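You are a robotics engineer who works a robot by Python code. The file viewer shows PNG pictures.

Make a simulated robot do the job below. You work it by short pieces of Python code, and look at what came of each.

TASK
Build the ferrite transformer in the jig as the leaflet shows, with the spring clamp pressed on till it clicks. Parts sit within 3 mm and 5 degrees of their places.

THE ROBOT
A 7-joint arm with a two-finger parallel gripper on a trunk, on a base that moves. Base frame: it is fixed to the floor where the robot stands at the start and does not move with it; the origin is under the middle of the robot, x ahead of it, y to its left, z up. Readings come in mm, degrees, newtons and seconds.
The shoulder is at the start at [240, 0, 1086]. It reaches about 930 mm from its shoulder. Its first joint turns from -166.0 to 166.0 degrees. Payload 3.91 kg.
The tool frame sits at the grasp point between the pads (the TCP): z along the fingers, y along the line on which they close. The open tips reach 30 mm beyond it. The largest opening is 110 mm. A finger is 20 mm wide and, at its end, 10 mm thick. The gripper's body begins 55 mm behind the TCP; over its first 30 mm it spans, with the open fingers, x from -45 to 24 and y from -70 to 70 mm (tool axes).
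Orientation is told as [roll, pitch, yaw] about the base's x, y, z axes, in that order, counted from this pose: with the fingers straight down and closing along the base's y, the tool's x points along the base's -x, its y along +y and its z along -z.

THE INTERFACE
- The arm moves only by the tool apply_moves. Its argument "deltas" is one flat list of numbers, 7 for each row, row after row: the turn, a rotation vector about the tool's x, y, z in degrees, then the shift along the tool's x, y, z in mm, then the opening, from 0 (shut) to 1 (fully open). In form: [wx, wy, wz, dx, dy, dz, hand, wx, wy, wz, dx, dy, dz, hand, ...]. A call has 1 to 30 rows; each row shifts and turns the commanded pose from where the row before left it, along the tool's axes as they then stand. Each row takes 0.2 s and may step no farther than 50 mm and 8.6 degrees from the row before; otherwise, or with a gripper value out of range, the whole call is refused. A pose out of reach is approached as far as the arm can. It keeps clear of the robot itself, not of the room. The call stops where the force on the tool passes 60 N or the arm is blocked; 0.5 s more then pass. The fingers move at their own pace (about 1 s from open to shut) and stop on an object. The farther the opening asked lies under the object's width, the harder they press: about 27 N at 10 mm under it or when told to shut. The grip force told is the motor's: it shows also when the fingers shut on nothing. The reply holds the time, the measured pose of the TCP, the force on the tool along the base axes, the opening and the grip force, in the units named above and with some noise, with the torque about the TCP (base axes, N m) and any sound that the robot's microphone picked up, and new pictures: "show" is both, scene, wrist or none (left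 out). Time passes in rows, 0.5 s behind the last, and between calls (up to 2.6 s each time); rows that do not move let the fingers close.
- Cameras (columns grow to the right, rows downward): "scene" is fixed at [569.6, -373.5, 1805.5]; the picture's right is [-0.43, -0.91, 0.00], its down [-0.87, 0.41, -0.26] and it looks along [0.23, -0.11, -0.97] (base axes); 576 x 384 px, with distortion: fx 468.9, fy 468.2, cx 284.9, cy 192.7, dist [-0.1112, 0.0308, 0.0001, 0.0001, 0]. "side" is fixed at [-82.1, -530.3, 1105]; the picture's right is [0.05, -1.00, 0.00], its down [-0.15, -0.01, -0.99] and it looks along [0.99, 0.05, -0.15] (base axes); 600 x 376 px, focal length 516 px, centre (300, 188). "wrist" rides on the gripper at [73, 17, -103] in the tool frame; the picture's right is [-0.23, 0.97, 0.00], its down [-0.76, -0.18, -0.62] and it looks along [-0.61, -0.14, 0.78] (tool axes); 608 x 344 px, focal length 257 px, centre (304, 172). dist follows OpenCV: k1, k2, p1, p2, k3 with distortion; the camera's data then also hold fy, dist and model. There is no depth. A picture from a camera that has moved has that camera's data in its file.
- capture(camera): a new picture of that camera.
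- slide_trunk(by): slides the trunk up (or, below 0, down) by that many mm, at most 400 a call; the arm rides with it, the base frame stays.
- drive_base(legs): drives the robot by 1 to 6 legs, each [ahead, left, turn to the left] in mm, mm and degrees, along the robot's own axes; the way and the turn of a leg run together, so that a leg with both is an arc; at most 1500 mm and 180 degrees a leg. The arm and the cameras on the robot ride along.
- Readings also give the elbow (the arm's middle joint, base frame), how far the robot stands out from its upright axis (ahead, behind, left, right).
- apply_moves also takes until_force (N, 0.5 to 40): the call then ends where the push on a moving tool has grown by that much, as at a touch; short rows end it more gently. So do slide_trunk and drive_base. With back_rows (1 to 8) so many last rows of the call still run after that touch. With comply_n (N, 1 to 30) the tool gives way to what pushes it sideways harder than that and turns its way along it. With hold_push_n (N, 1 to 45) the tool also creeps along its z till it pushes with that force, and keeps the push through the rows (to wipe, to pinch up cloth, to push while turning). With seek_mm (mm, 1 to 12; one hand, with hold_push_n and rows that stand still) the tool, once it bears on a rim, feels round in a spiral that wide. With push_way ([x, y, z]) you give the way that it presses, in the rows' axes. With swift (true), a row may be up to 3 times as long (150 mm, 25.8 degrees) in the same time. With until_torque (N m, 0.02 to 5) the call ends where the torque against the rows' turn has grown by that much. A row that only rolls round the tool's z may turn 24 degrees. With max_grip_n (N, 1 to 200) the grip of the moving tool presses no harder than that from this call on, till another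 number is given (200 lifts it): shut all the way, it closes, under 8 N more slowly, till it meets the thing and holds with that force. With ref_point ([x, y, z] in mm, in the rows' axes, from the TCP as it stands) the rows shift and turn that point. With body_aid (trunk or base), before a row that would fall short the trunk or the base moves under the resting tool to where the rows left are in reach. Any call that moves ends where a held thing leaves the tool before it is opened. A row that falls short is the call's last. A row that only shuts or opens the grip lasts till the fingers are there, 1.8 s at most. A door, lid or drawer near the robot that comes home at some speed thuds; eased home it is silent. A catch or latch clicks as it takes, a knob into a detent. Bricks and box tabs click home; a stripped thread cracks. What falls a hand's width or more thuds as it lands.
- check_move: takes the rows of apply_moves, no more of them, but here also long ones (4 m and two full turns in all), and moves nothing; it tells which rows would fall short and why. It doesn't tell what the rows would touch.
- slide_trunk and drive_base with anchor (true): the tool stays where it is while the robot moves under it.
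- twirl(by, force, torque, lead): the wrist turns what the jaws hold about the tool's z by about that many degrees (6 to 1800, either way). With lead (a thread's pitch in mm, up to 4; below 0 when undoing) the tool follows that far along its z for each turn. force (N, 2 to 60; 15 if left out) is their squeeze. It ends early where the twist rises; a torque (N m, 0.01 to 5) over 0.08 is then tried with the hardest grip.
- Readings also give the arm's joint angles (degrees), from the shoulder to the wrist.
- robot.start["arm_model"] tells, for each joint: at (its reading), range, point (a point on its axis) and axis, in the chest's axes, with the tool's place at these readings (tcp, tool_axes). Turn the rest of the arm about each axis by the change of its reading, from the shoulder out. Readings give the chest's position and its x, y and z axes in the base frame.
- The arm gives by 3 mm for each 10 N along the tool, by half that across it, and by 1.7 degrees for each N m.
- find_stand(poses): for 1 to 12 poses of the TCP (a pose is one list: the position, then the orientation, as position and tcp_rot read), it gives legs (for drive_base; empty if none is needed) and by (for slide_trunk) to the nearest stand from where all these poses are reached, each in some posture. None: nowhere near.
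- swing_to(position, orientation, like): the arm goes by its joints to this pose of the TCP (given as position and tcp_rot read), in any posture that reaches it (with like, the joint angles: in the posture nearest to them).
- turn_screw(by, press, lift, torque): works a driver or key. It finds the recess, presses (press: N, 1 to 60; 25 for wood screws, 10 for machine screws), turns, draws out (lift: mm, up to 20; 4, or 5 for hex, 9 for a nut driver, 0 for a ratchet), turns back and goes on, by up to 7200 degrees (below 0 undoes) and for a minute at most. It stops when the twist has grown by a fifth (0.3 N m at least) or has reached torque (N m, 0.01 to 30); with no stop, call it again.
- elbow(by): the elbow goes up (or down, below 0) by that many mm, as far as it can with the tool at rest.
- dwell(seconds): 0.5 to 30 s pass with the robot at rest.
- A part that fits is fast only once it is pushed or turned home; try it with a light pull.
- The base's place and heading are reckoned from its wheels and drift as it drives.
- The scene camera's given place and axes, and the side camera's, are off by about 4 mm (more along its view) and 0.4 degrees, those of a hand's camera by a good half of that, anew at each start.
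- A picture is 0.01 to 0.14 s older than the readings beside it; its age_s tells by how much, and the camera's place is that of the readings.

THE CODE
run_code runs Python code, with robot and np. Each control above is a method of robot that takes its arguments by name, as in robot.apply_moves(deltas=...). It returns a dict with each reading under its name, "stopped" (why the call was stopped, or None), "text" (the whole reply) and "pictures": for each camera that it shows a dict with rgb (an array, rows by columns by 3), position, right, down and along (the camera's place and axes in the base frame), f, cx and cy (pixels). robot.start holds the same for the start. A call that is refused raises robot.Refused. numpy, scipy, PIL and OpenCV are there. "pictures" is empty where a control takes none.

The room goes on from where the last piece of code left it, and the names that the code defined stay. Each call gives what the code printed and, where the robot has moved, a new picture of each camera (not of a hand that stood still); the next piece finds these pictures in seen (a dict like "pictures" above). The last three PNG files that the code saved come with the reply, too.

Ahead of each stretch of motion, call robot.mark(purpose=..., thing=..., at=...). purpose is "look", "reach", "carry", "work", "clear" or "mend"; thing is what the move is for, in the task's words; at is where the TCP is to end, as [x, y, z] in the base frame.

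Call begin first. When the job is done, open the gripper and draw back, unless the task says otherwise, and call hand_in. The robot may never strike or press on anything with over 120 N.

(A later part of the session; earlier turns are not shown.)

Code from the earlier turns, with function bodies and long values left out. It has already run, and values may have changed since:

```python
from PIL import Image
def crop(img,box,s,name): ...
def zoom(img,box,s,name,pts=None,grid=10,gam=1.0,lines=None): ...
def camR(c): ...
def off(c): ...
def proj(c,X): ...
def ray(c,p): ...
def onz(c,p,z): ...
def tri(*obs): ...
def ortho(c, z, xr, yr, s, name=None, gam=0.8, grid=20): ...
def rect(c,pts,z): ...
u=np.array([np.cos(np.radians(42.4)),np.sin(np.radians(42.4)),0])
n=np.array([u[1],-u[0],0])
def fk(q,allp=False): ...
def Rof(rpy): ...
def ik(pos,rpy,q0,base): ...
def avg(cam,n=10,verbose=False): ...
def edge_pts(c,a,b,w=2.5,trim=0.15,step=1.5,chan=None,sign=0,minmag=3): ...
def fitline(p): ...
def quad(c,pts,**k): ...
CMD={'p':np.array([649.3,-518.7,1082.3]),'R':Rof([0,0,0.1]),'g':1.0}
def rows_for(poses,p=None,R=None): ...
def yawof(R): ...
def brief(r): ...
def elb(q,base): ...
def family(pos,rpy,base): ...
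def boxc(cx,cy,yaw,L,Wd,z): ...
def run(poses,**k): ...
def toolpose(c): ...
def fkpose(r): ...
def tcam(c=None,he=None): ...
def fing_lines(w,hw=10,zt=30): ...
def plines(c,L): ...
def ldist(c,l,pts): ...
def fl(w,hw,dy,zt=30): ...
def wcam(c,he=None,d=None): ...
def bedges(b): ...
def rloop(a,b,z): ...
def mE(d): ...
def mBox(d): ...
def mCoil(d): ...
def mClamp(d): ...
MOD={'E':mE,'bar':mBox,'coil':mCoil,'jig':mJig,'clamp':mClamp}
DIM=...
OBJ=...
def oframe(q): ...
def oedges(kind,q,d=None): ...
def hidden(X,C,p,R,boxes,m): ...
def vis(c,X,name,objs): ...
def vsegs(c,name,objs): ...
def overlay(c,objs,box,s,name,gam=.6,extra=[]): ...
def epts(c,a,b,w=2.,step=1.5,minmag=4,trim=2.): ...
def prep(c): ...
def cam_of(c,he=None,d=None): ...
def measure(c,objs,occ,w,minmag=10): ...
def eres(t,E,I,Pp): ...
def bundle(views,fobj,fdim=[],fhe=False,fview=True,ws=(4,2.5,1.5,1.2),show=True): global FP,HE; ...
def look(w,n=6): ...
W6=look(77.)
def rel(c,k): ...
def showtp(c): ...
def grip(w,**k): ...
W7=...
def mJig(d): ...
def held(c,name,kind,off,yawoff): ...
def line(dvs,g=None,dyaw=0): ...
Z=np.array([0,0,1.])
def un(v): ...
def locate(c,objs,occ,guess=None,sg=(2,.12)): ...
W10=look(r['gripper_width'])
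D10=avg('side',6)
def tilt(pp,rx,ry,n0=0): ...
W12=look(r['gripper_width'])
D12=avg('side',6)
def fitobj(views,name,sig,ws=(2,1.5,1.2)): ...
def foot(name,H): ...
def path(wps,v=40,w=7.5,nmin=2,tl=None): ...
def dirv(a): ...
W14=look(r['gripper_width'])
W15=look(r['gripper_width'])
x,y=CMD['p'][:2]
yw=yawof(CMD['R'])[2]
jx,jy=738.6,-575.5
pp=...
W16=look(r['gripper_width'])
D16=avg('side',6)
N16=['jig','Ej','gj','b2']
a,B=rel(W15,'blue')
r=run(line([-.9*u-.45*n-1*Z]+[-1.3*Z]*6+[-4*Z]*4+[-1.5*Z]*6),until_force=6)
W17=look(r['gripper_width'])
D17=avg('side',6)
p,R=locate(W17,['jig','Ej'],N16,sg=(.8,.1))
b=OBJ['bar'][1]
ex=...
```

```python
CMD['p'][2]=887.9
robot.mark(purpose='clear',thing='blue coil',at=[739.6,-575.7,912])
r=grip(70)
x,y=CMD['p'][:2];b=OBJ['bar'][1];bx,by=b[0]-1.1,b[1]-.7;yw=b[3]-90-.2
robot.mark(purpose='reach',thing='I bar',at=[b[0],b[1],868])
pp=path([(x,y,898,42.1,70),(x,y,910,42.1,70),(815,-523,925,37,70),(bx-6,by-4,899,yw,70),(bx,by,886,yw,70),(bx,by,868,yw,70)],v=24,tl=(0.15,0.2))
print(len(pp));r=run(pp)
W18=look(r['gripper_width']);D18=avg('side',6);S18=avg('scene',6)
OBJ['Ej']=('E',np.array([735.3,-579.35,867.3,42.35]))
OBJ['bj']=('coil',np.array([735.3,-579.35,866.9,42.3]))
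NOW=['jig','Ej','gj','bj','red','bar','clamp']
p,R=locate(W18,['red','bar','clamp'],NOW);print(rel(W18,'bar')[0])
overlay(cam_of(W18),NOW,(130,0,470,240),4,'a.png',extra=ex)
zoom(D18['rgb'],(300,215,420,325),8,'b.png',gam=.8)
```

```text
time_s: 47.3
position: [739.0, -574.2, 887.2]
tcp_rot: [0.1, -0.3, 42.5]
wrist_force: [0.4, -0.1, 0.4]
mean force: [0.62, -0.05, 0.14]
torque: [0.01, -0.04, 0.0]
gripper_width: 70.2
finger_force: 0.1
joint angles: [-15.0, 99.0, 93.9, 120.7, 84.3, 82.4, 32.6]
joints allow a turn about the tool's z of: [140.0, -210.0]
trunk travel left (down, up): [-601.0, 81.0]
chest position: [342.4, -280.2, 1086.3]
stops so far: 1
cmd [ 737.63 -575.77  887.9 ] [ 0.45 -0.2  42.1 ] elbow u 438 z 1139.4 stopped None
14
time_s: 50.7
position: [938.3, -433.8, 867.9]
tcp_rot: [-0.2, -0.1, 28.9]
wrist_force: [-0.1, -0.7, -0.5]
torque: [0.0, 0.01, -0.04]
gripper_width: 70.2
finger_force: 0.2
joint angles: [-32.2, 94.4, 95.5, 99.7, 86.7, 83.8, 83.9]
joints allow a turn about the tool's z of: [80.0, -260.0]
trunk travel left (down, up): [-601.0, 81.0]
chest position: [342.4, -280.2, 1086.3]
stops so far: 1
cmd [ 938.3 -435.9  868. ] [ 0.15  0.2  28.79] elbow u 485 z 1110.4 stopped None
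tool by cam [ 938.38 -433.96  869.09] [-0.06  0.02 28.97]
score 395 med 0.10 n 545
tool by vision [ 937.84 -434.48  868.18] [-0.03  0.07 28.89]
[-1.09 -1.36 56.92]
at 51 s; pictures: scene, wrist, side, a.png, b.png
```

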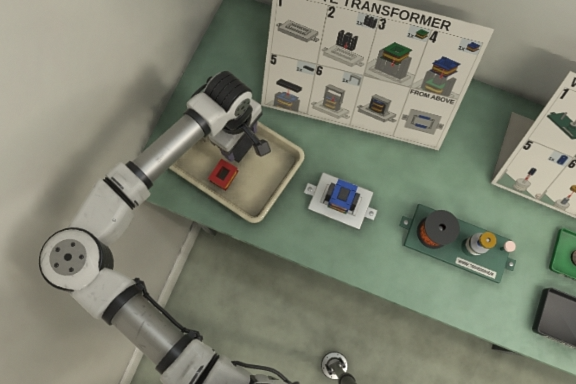

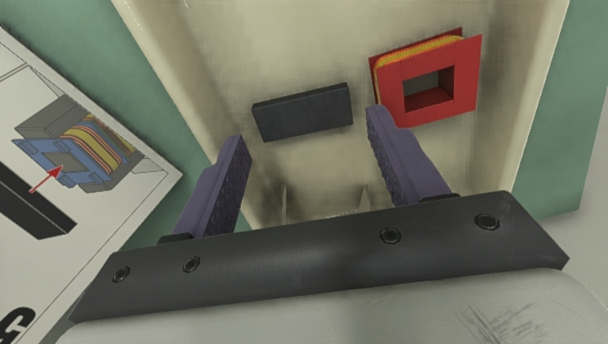

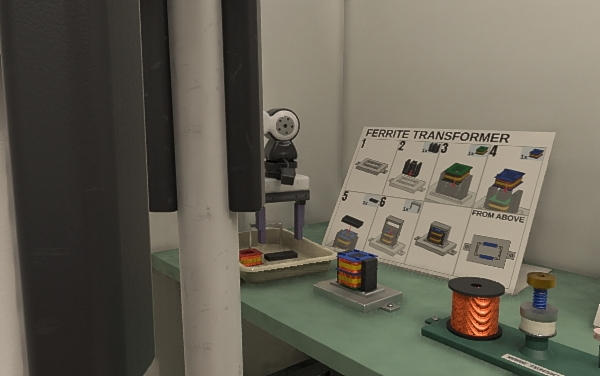

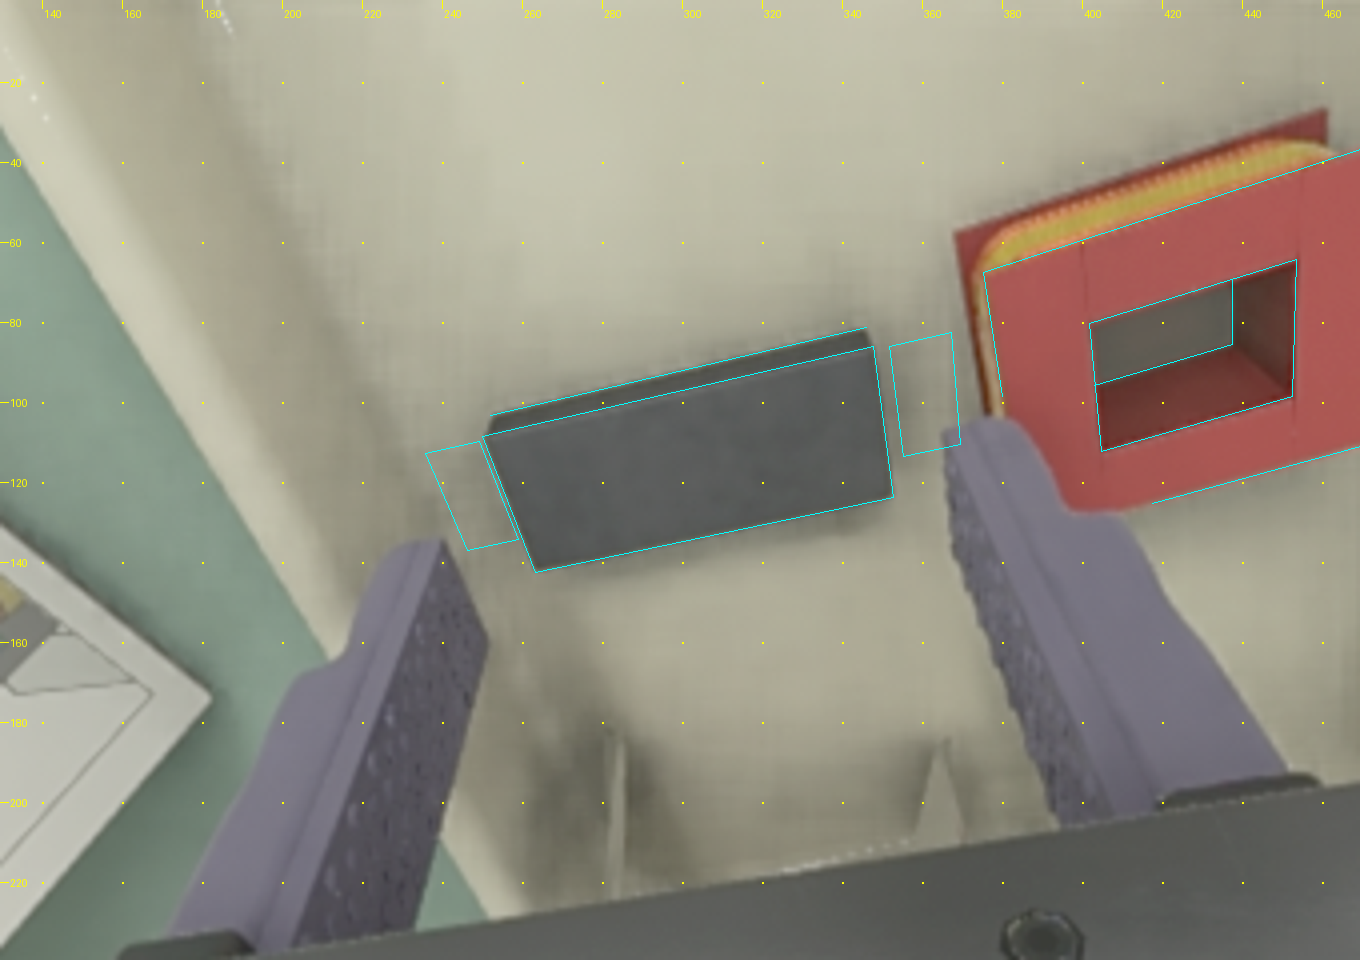

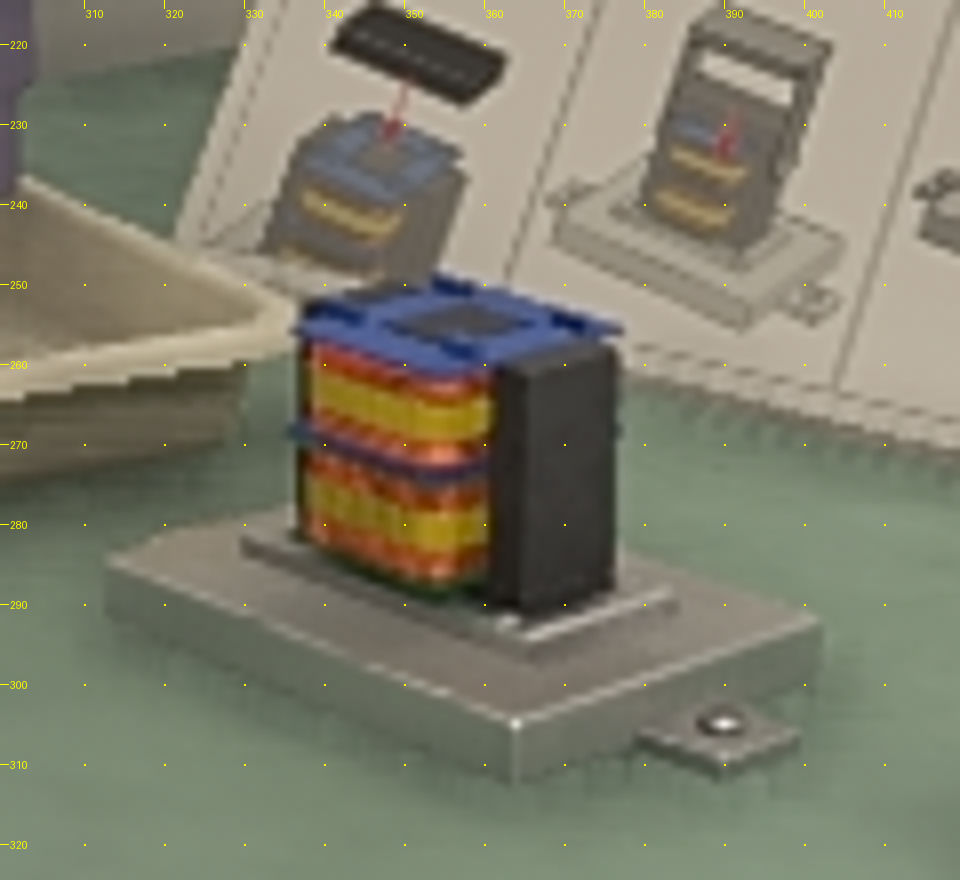

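```python
robot.mark(purpose='reach',thing='I bar',at=[939.4,-435.2,834.6])
sv=1.1*dirv(29)-1.5*dirv(119)
r=run(line([sv*.6-3*Z,sv*.4-5*Z]+[-4.8*Z]*4+[-3.1*Z]*2),until_force=4)
W19=look(r['gripper_width']);p,R=locate(W19,['red','bar'],NOW);print(rel(W19,'bar')[0])
zoom(W19['rgb'],(180,40,460,220),4.5,'a.png',gam=.7,grid=20)
```

```text
time_s: 52.7
position: [942.4, -433.4, 836.6]
tcp_rot: [-0.1, -0.2, 28.9]
wrist_force: [0.3, 0.5, 0.5]
torque: [-0.02, -0.03, 0.06]
gripper_width: 70.2
finger_force: 0.1
joint angles: [-31.4, 92.1, 98.3, 98.5, 89.2, 81.5, 84.3]
joints allow a turn about the tool's z of: [80.0, -270.0]
trunk travel left (down, up): [-601.0, 81.0]
chest position: [342.4, -280.2, 1086.3]
stops so far: 1
cmd [ 939.99 -436.68  834.6 ] [ 0.15  0.2  28.79] elbow u 486 z 1096.1 stopped None
tool by cam [ 940.93 -434.85  836.65] [-0.05 -0.03 29.  ]
score 403 med 0.10 n 659
tool by vision [ 941.89 -435.03  836.11] [ 0.02 -0.06 28.93]
[ 2.28  1.05 24.85]
at 53 s; pictures: scene, wrist, side, a.png
```

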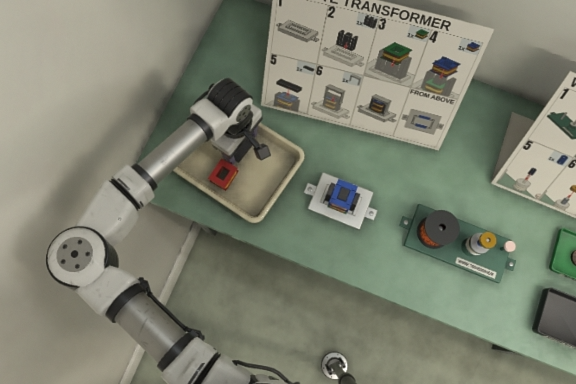

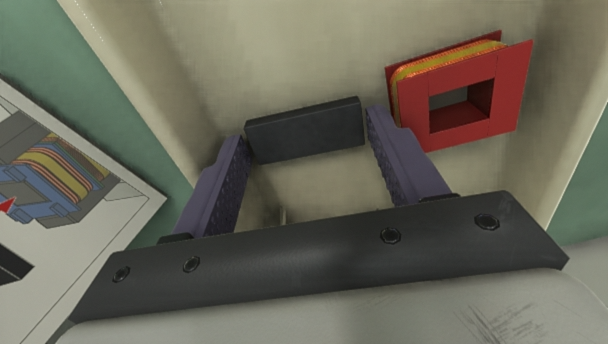

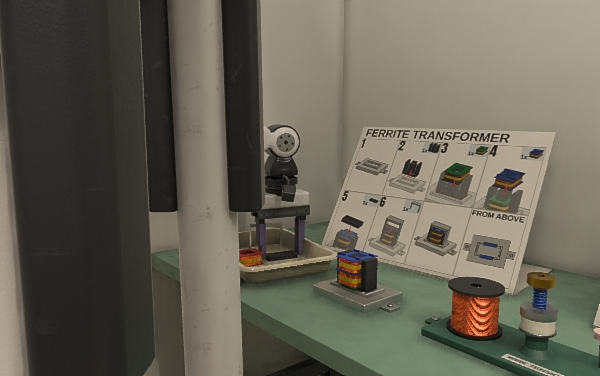

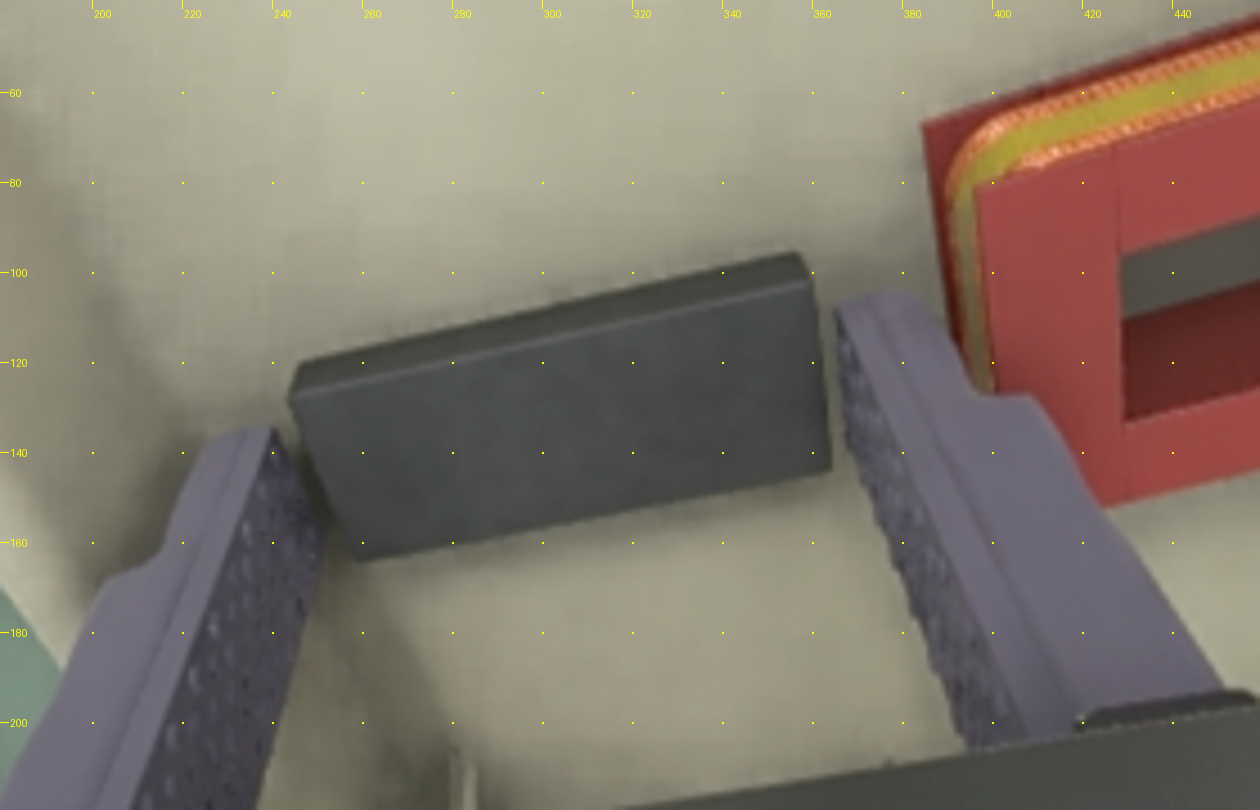

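```python
pp=line([-1.3*Z]);pp+=[(pp[0][0],pp[0][1],56/110)]
r=run(pp)
assert 60<r['gripper_width']<67
W20=look(r['gripper_width'])
robot.mark(purpose='carry',thing='I bar',at=[736.9,-581,907])
x,y=CMD['p'][:2];yw=yawof(CMD['R'])[2];jx,jy=735.4,-581.5
pp=path([(x,y,848,yw,56),(x,y,876,yw,56),(885,-475,915,yw-22,56),(748,-572,932,-44,56),(jx,jy,922,-47.7,56),(jx,jy,908,-47.7,56)],v=24,tl=(.3,0))
print(len(pp),robot.check_move(deltas=rows_for(pp))['text']);r=run(pp)
W21=look(r['gripper_width']);D21=avg('side',6)
held(W21,'I2','bar',[2.3,0,23.5],90)
N21=['jig','Ej','gj','bj','I2']
p,R=locate(W21,['jig'],N21,sg=(.8,.1))
held(W21,'I2','bar',[2.3,0,23.5],90)
fitobj([(W21,N21)],'I2',[2,2,2,2,2,2])
fitobj([(W21,N21)],'bj',[1,1,.2,.5])
print('rel',rel(W21,'I2')[0],'foot-E',un(foot('I2',8.6)-OBJ['Ej'][1][:3]),'foot-blue',un(foot('I2',8.6)-OBJ['bj'][1][:3]))
overlay(cam_of(W21),N21,(200,10,410,190),6,'a.png')
zoom(W21['rgb'],(220,50,390,180),7,'b.png',gam=.5)
zoom(D21['rgb'],(300,205,420,325),8,'c.png',gam=.8)
```

```text
time_s: 53.6
position: [942.6, -435.7, 834.9]
tcp_rot: [-0.1, -0.2, 28.9]
wrist_force: [-0.5, 0.8, 0.8]
torque: [0.02, 0.01, 0.0]
gripper_width: 64.3
finger_force: 21.2
joint angles: [-31.4, 92.0, 98.4, 98.4, 89.3, 81.4, 84.3]
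joints allow a turn about the tool's z of: [80.0, -270.0]
trunk travel left (down, up): [-601.0, 81.0]
chest position: [342.4, -280.2, 1086.4]
stops so far: 1
cmd [ 939.99 -436.68  833.3 ] [ 0.15  0.2  28.79] elbow u 486 z 1096.1 stopped None
tool by cam [ 940.67 -434.91  834.62] [ 0.01 -0.02 28.99]
16 every row is in reach
time_s: 57.8
position: [736.7, -580.4, 908.0]
tcp_rot: [0.6, -0.2, -47.4]
wrist_force: [-0.7, 0.7, -1.1]
torque: [0.0, -0.05, -0.02]
gripper_width: 64.3
finger_force: 21.0
joint angles: [-14.3, 96.3, 89.4, 120.3, 84.7, 87.7, 121.5]
joints allow a turn about the tool's z of: [50.0, -300.0]
trunk travel left (down, up): [-601.0, 81.0]
chest position: [342.4, -280.2, 1086.6]
stops so far: 1
cmd [ 735.4 -581.5  908. ] [  0.3   0.  -47.7] elbow u 438 z 1124.9 stopped None
tool by cam [ 736.33 -580.15  907.2 ] [  0.6   -0.05 -47.4 ]
score 179 med 0.20 n 350
tool by vision [ 736.05 -580.54  907.89] [  0.62  -0.08 -47.48]
I2 [ 734.55 -578.36  884.93   42.65    1.52   -0.75]
bj [ 735.08 -579.18  867.08   42.51]
rel [ 2.65  0.12 22.95] foot-E [ 0.23 -1.46  9.04] foot-blue [ 0.28 -1.19  9.26]
at 58 s; pictures: scene, wrist, side, a.png, b.png, c.png
```

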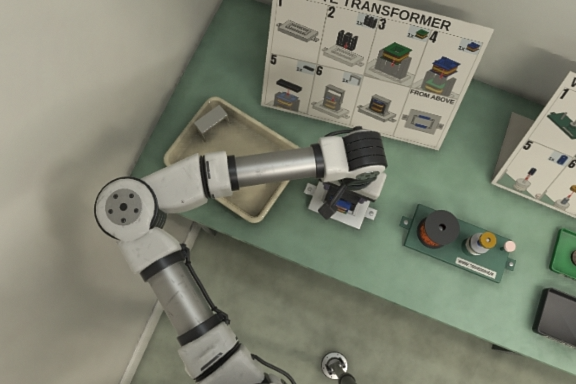

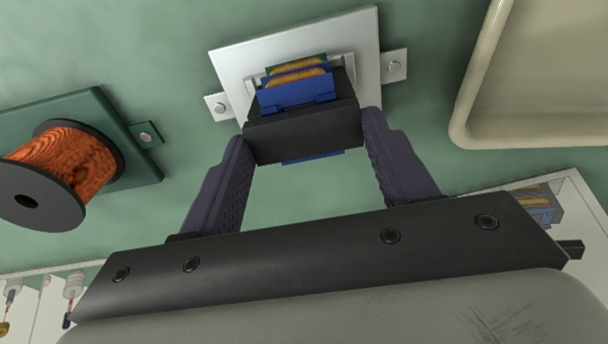

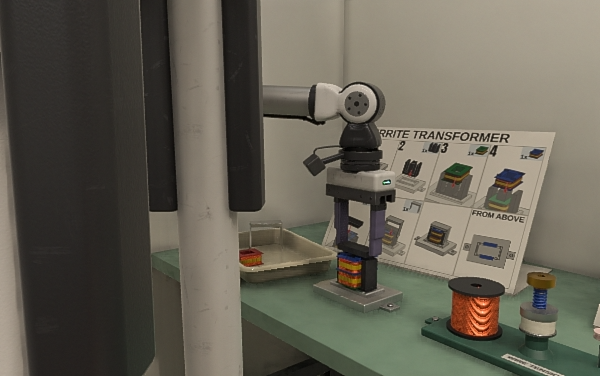

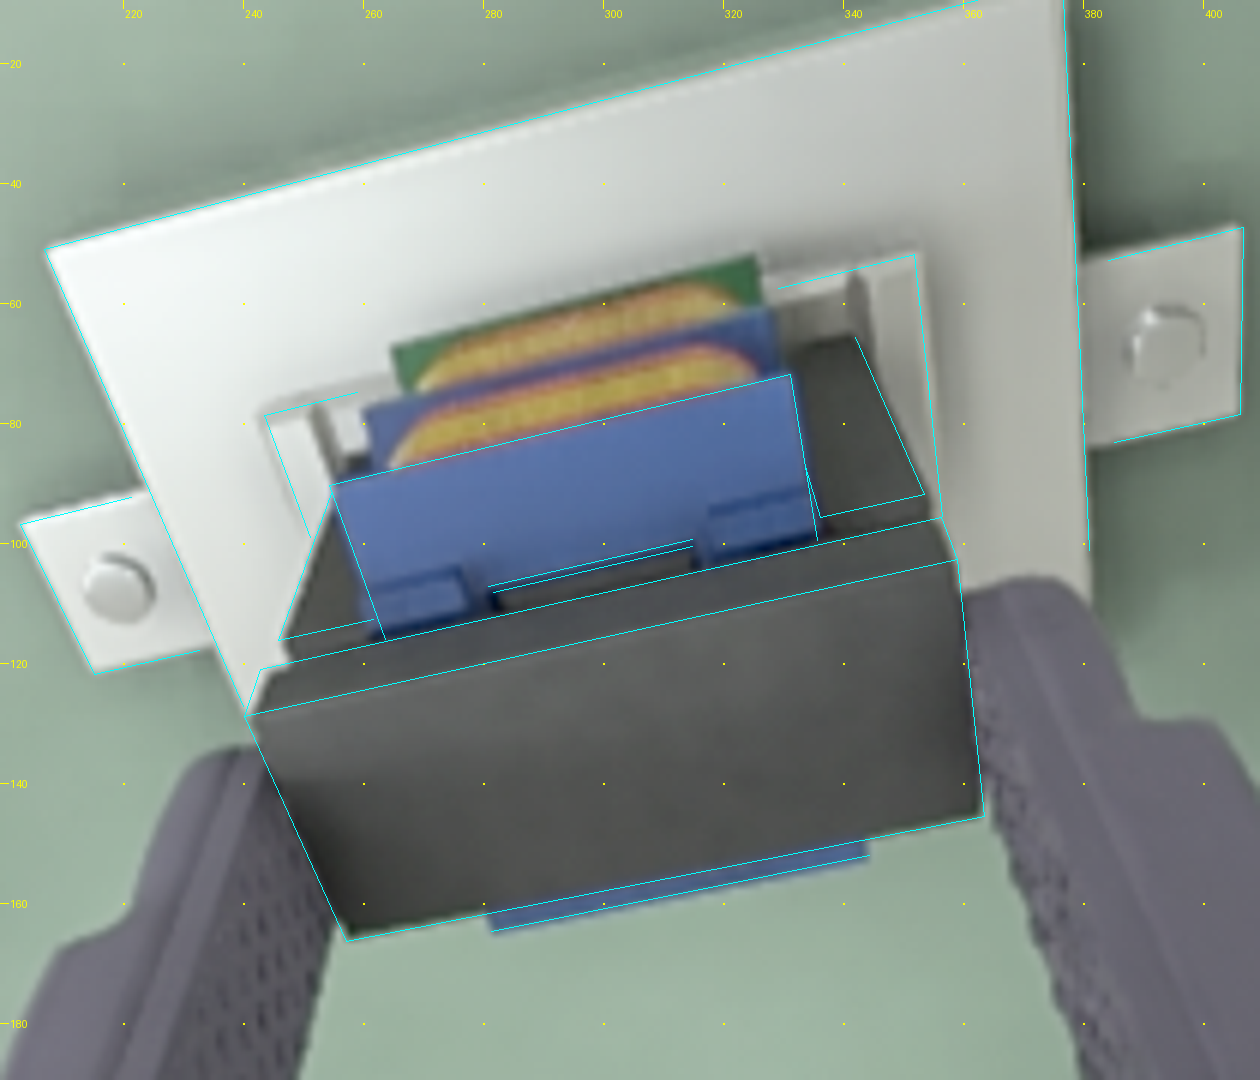

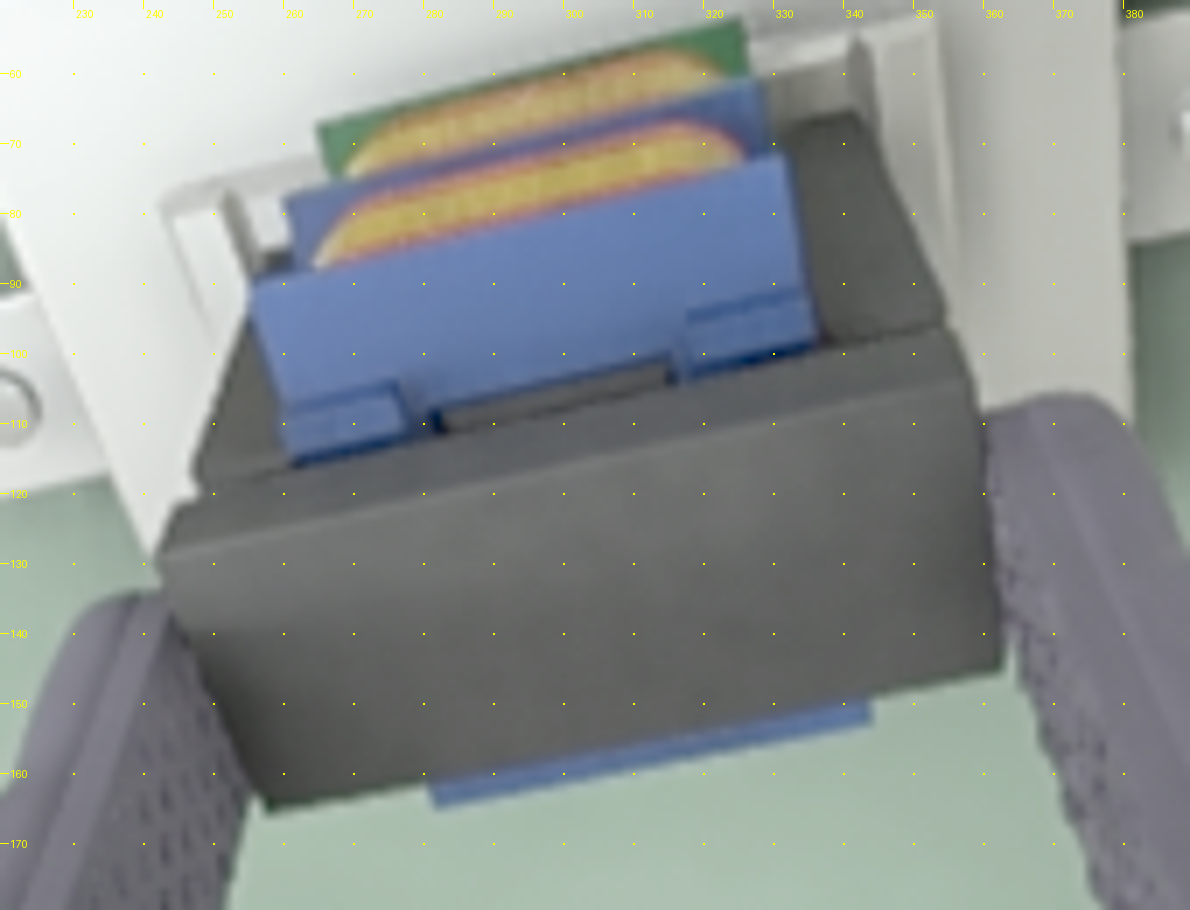

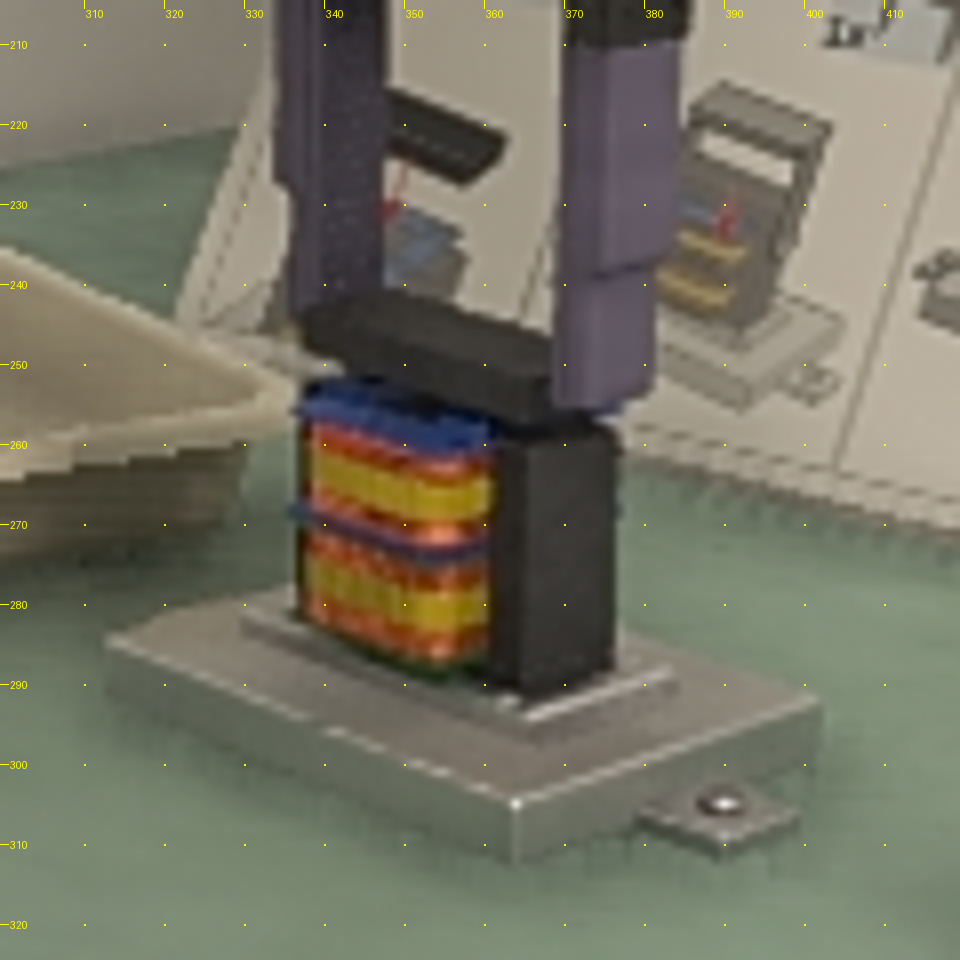

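```python
robot.mark(purpose='carry',thing='I bar',at=[736.6,-581.4,899])
r=run(line([-.25*u+.9*n-1.5*Z]+[-1.5*Z]*8),until_force=6)
W22=look(r['gripper_width']);D22=avg('side',6)
held(W22,'I2','bar',[2.5,0,23.2],90)
p,R=locate(W22,['jig','bj'],N21,sg=(.8,.1))
held(W22,'I2','bar',[2.5,0,23.2],90)
fitobj([(W22,N21)],'I2',[2,2,.3,2,2,2])
print('rel',rel(W22,'I2')[0],'foot-E',un(foot('I2',8.6)-OBJ['Ej'][1][:3]),'foot-blue',un(foot('I2',8.6)-OBJ['bj'][1][:3]))
zoom(W22['rgb'],(220,50,390,180),7,'b.png',gam=.5)
zoom(D22['rgb'],(300,205,420,325),8,'c.png',gam=.8)
```

```text
time_s: 59.7
position: [737.9, -581.1, 903.3]
tcp_rot: [0.6, -0.2, -47.4]
wrist_force: [-0.3, 0.8, 0.5]
torque: [0.01, 0.02, -0.05]
gripper_width: 64.3
finger_force: 21.7
joint angles: [-14.1, 96.0, 90.0, 119.9, 85.3, 87.4, 121.7]
joints allow a turn about the tool's z of: [50.0, -300.0]
trunk travel left (down, up): [-602.0, 81.0]
chest position: [342.4, -280.2, 1086.6]
stops so far: 1
stopped in row 7: the force on the tool changed by as much as was asked; the commanded pose now lies on the row's line, as far along as the tool got
cmd [ 735.82 -582.33  894.5 ] [  0.3   0.  -47.7] elbow u 438 z 1123.1 stopped stopped in row 7: the force on the tool changed by as much as was asked; the commanded pose now lies on the row's line, as far along as the tool got
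tool by cam [ 738.84 -581.33  902.55] [  0.54  -0.16 -47.34]
score 221 med 0.30 n 465
tool by vision [ 737.15 -581.17  902.64] [  0.56  -0.3  -47.41]
I2 [ 735.76 -579.11  879.53   42.58    1.11   -0.55]
rel [ 2.58  0.15 23.1 ] foot-E [ 0.59 -0.03  3.63] foot-blue [0.64 0.24 3.85]
at 60 s; pictures: scene, wrist, side, b.png, c.png
```

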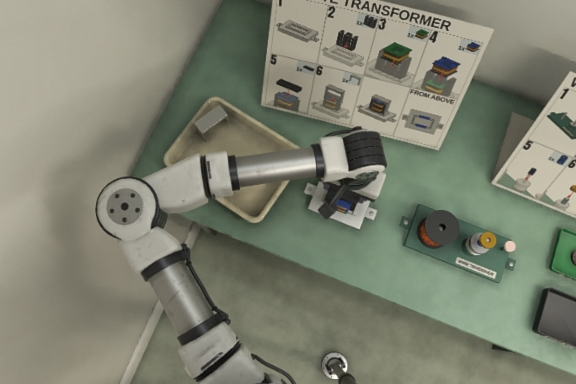

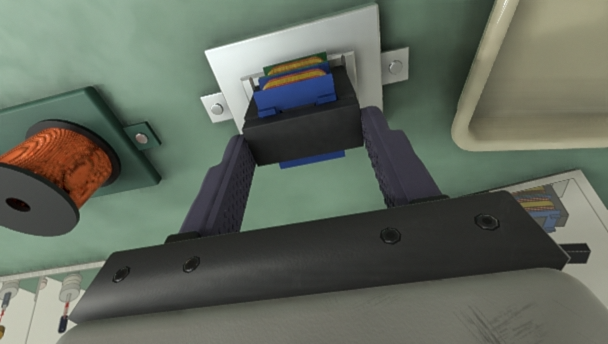

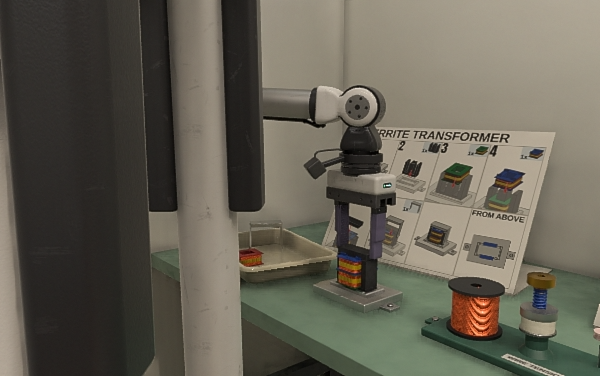

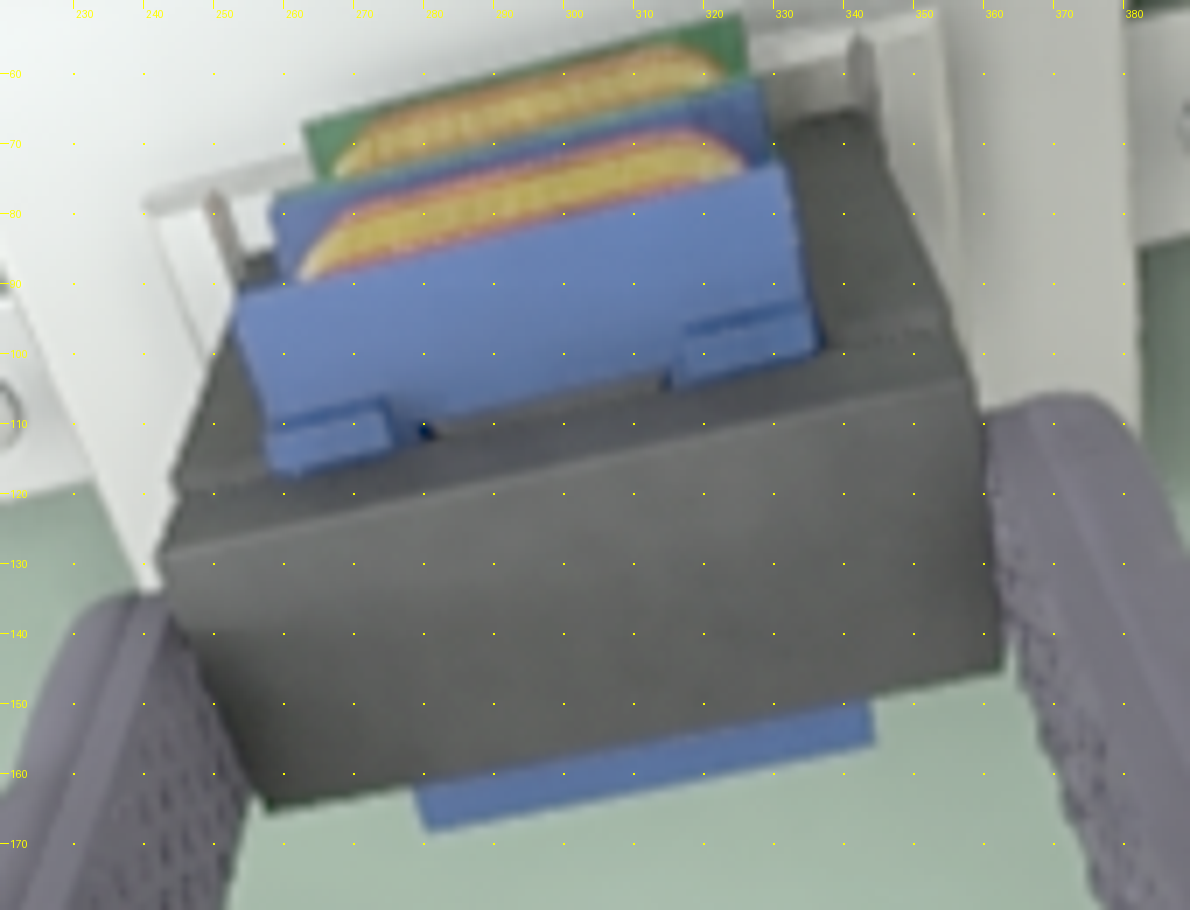

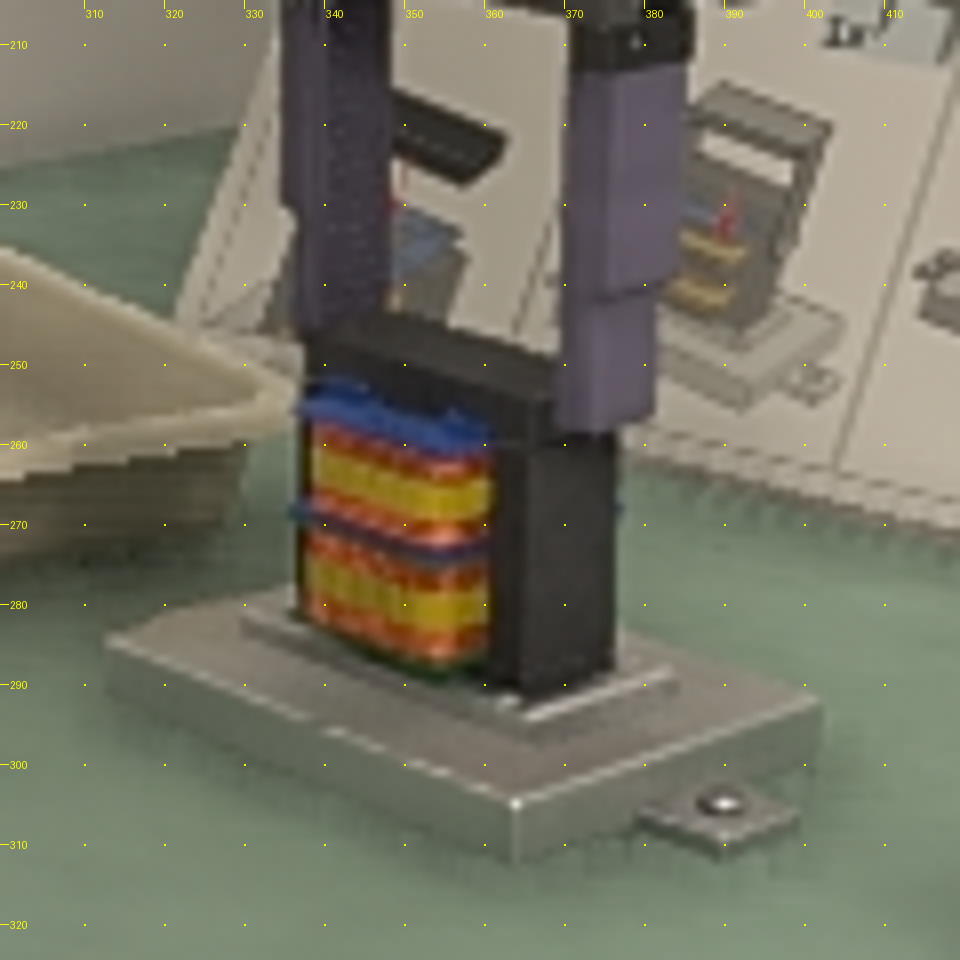

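```python
def mRib(d):
    x0,x1,y0,y1,h=d;E=[];B=[]
    for sx in(-1,1):
        for sy in(-1,1):
            b=(*sorted([sx*x0,sx*x1]),*sorted([sy*y0,sy*y1]),0,h);E+=bedges(b);B.append(b)
    return E,B
MOD['rib']=mRib;DIM['rib']=np.array([12,22,14.2,17,3.5])
OBJ['ribT']=('rib',OBJ['blue'][1].copy())
vs=[(c,['ribT'],['ribT','blue'],(.6,.12)) for c in (W14,W15,W7,W10)]
bundle(vs,[],['rib'],fview=False,ws=(2,1.5,1.2))
OBJ['ribJ']=('rib',OBJ['bj'][1].copy())
overlay(cam_of(W15),['ribT','blue'],(235,65,365,185),9,'a.png')
overlay(cam_of(W22),N21+['ribJ'],(235,60,375,175),9,'b.png',gam=.5)
I=Image.new('RGB',(1440,900))
for i,c in enumerate((D21,D22)):
    zoom(np.clip(c['rgbf']*2.2,0,255).astype(np.uint8),(332,235,380,295),15,'t.png',gam=.8);I.paste(Image.open('t.png'),(720*i,0))
import os;os.remove('t.png');I.save('c.png')
```

```text
n 235 med 0.2
dim rib [12.   21.79 14.26 17.09  3.88] +- [20.    0.36  0.08  0.07  0.18]
at 60 s; pictures: a.png, b.png, c.png
```

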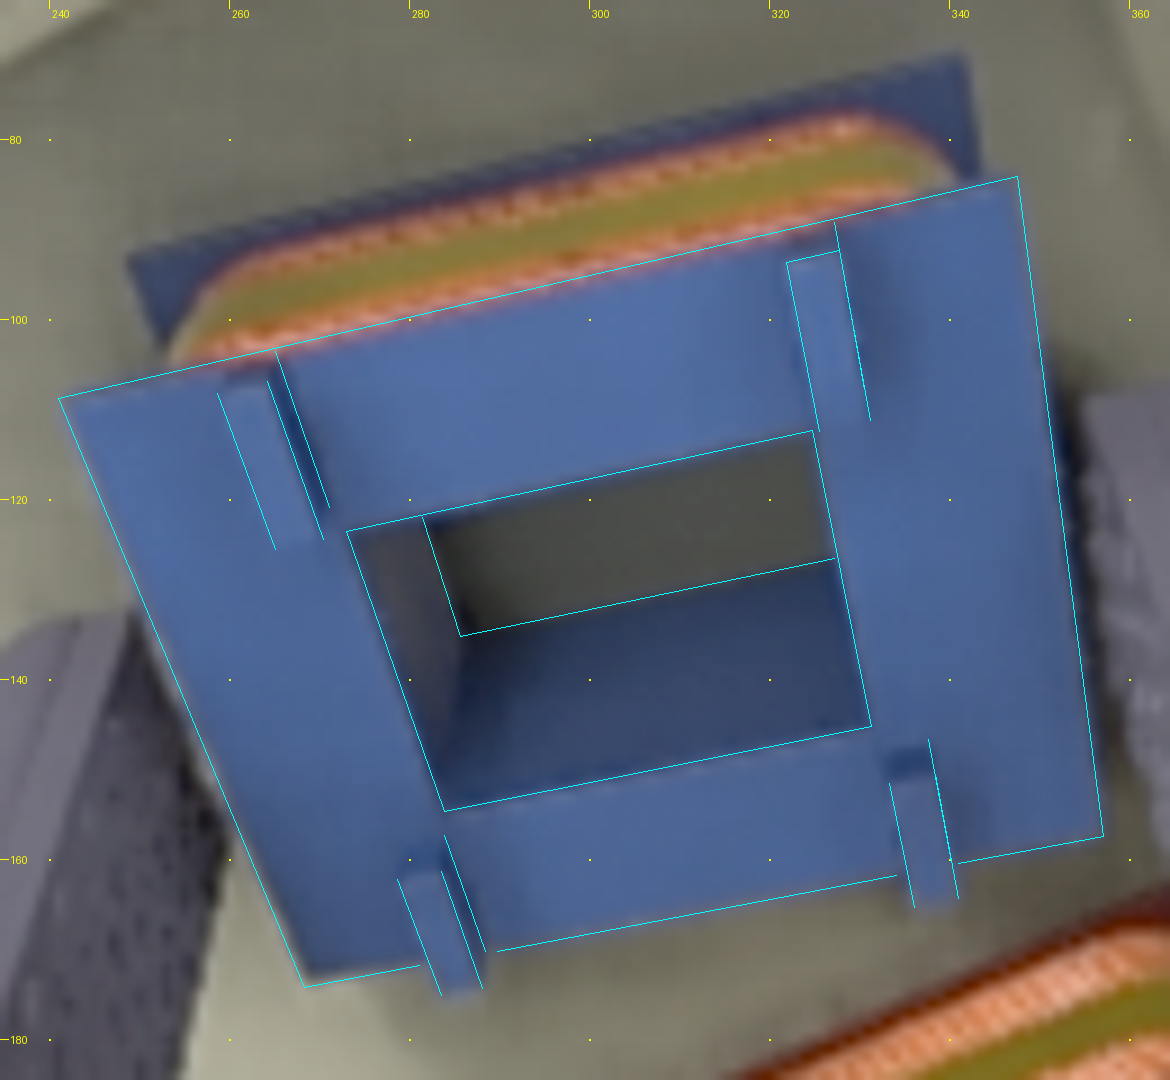

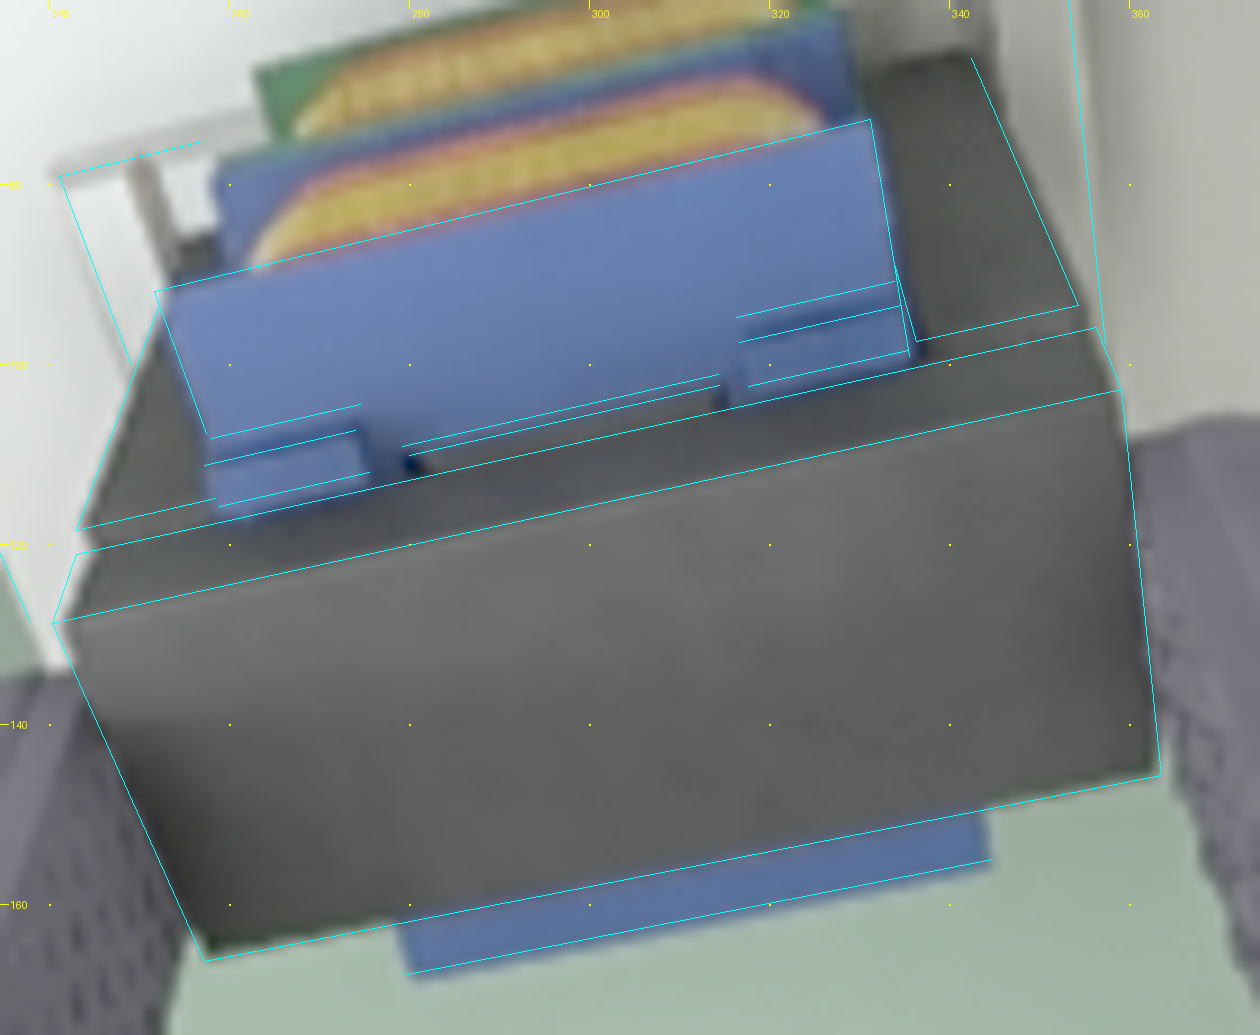

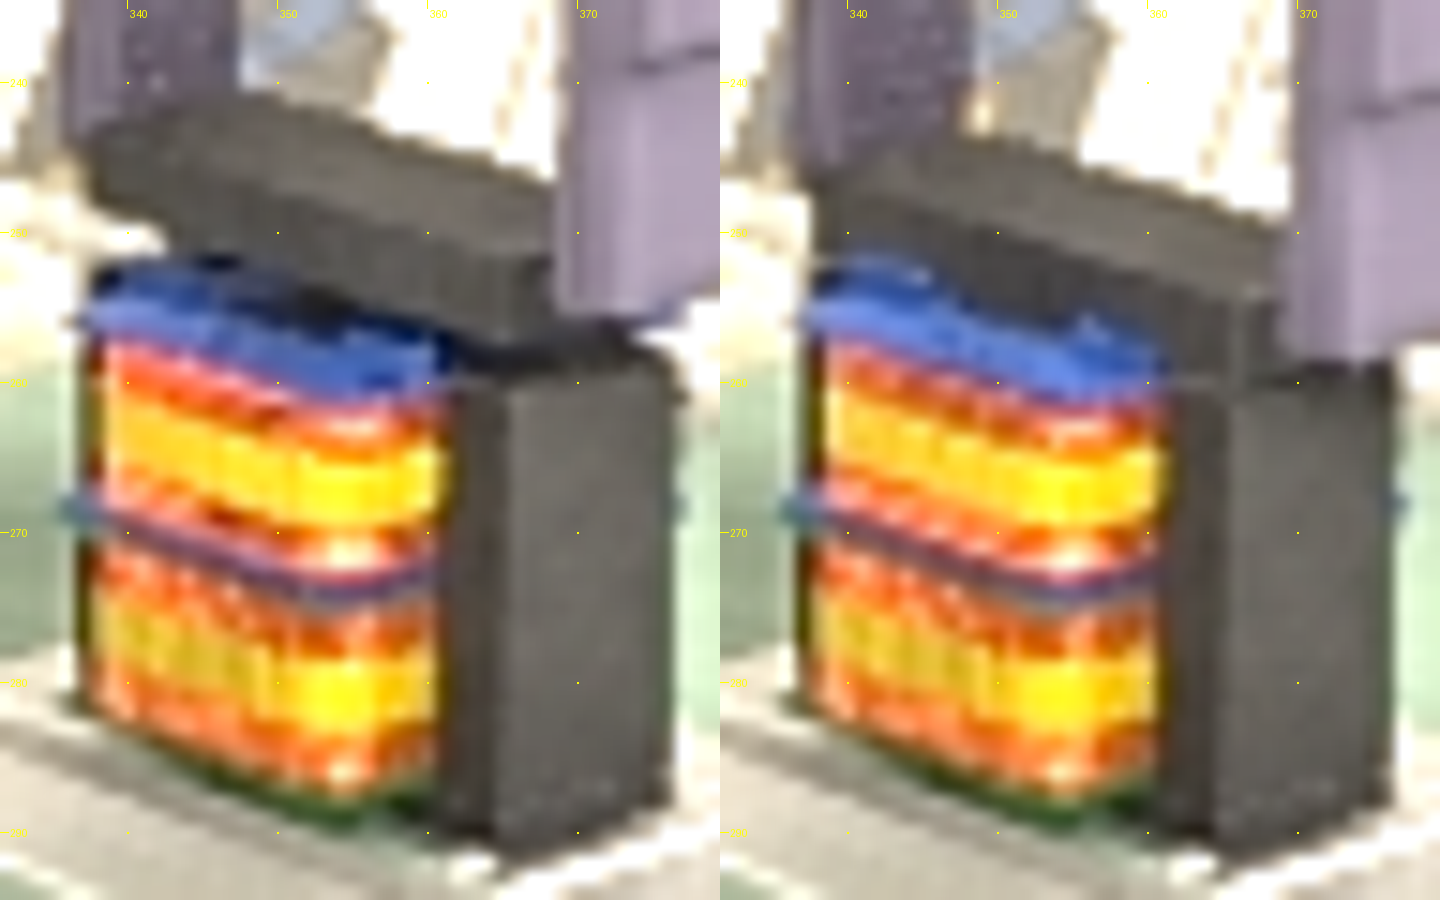

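```python
prep(D10);D10['d']=np.array([-6,5,-1.5,0,0,0.])
bundle([(D10,['jig','Ej'],['jig','Ej'],(8,.4))],[],ws=(3,2,1.2,1.))
for c in (D12,D16,D18,D21,D22): prep(c);c['d']=D10['d'].copy()
def fingers(W):
    p,R=cam_of(W)['tp'];w=W['w']/2
    E=np.array(bedges((-10,10,w,w+10,0,30))+bedges((-10,10,-w-10,-w,0,30)),float);return list(E@R.T+p)
def panel(items,box,s,name):
    I=Image.new('RGB',(int((box[2]-box[0])*s)*len(items),int((box[3]-box[1])*s)))
    for i,(c,objs,ex_) in enumerate(items):
        t=cam_of(c);t['rgb']=np.clip(c['rgbf']*1.8,0,255).astype(np.uint8)
        overlay(t,objs,box,s,'t.png',gam=.8,extra=ex_);m=Image.open('t.png');I.paste(m,(m.width*i,0))
    os.remove('t.png');I.save(name)
panel([(D21,N21,fingers(W21)),(D22,N21,fingers(W22))],(330,235,384,300),13,'a.png')
panel([(D10,['jig','Ej'],[]),(D12,['jig','Ej'],fingers(W12))],(330,235,384,300),13,'b.png')
panel([(D18,[],[]),(D22,[],[])],(330,235,384,300),13,'c.png')
```

```text
n 286 med 0.2
views
  [10.48 -0.85 -3.34 -0.1   0.25  0.27]
at 60 s; pictures: a.png, b.png, c.png
```

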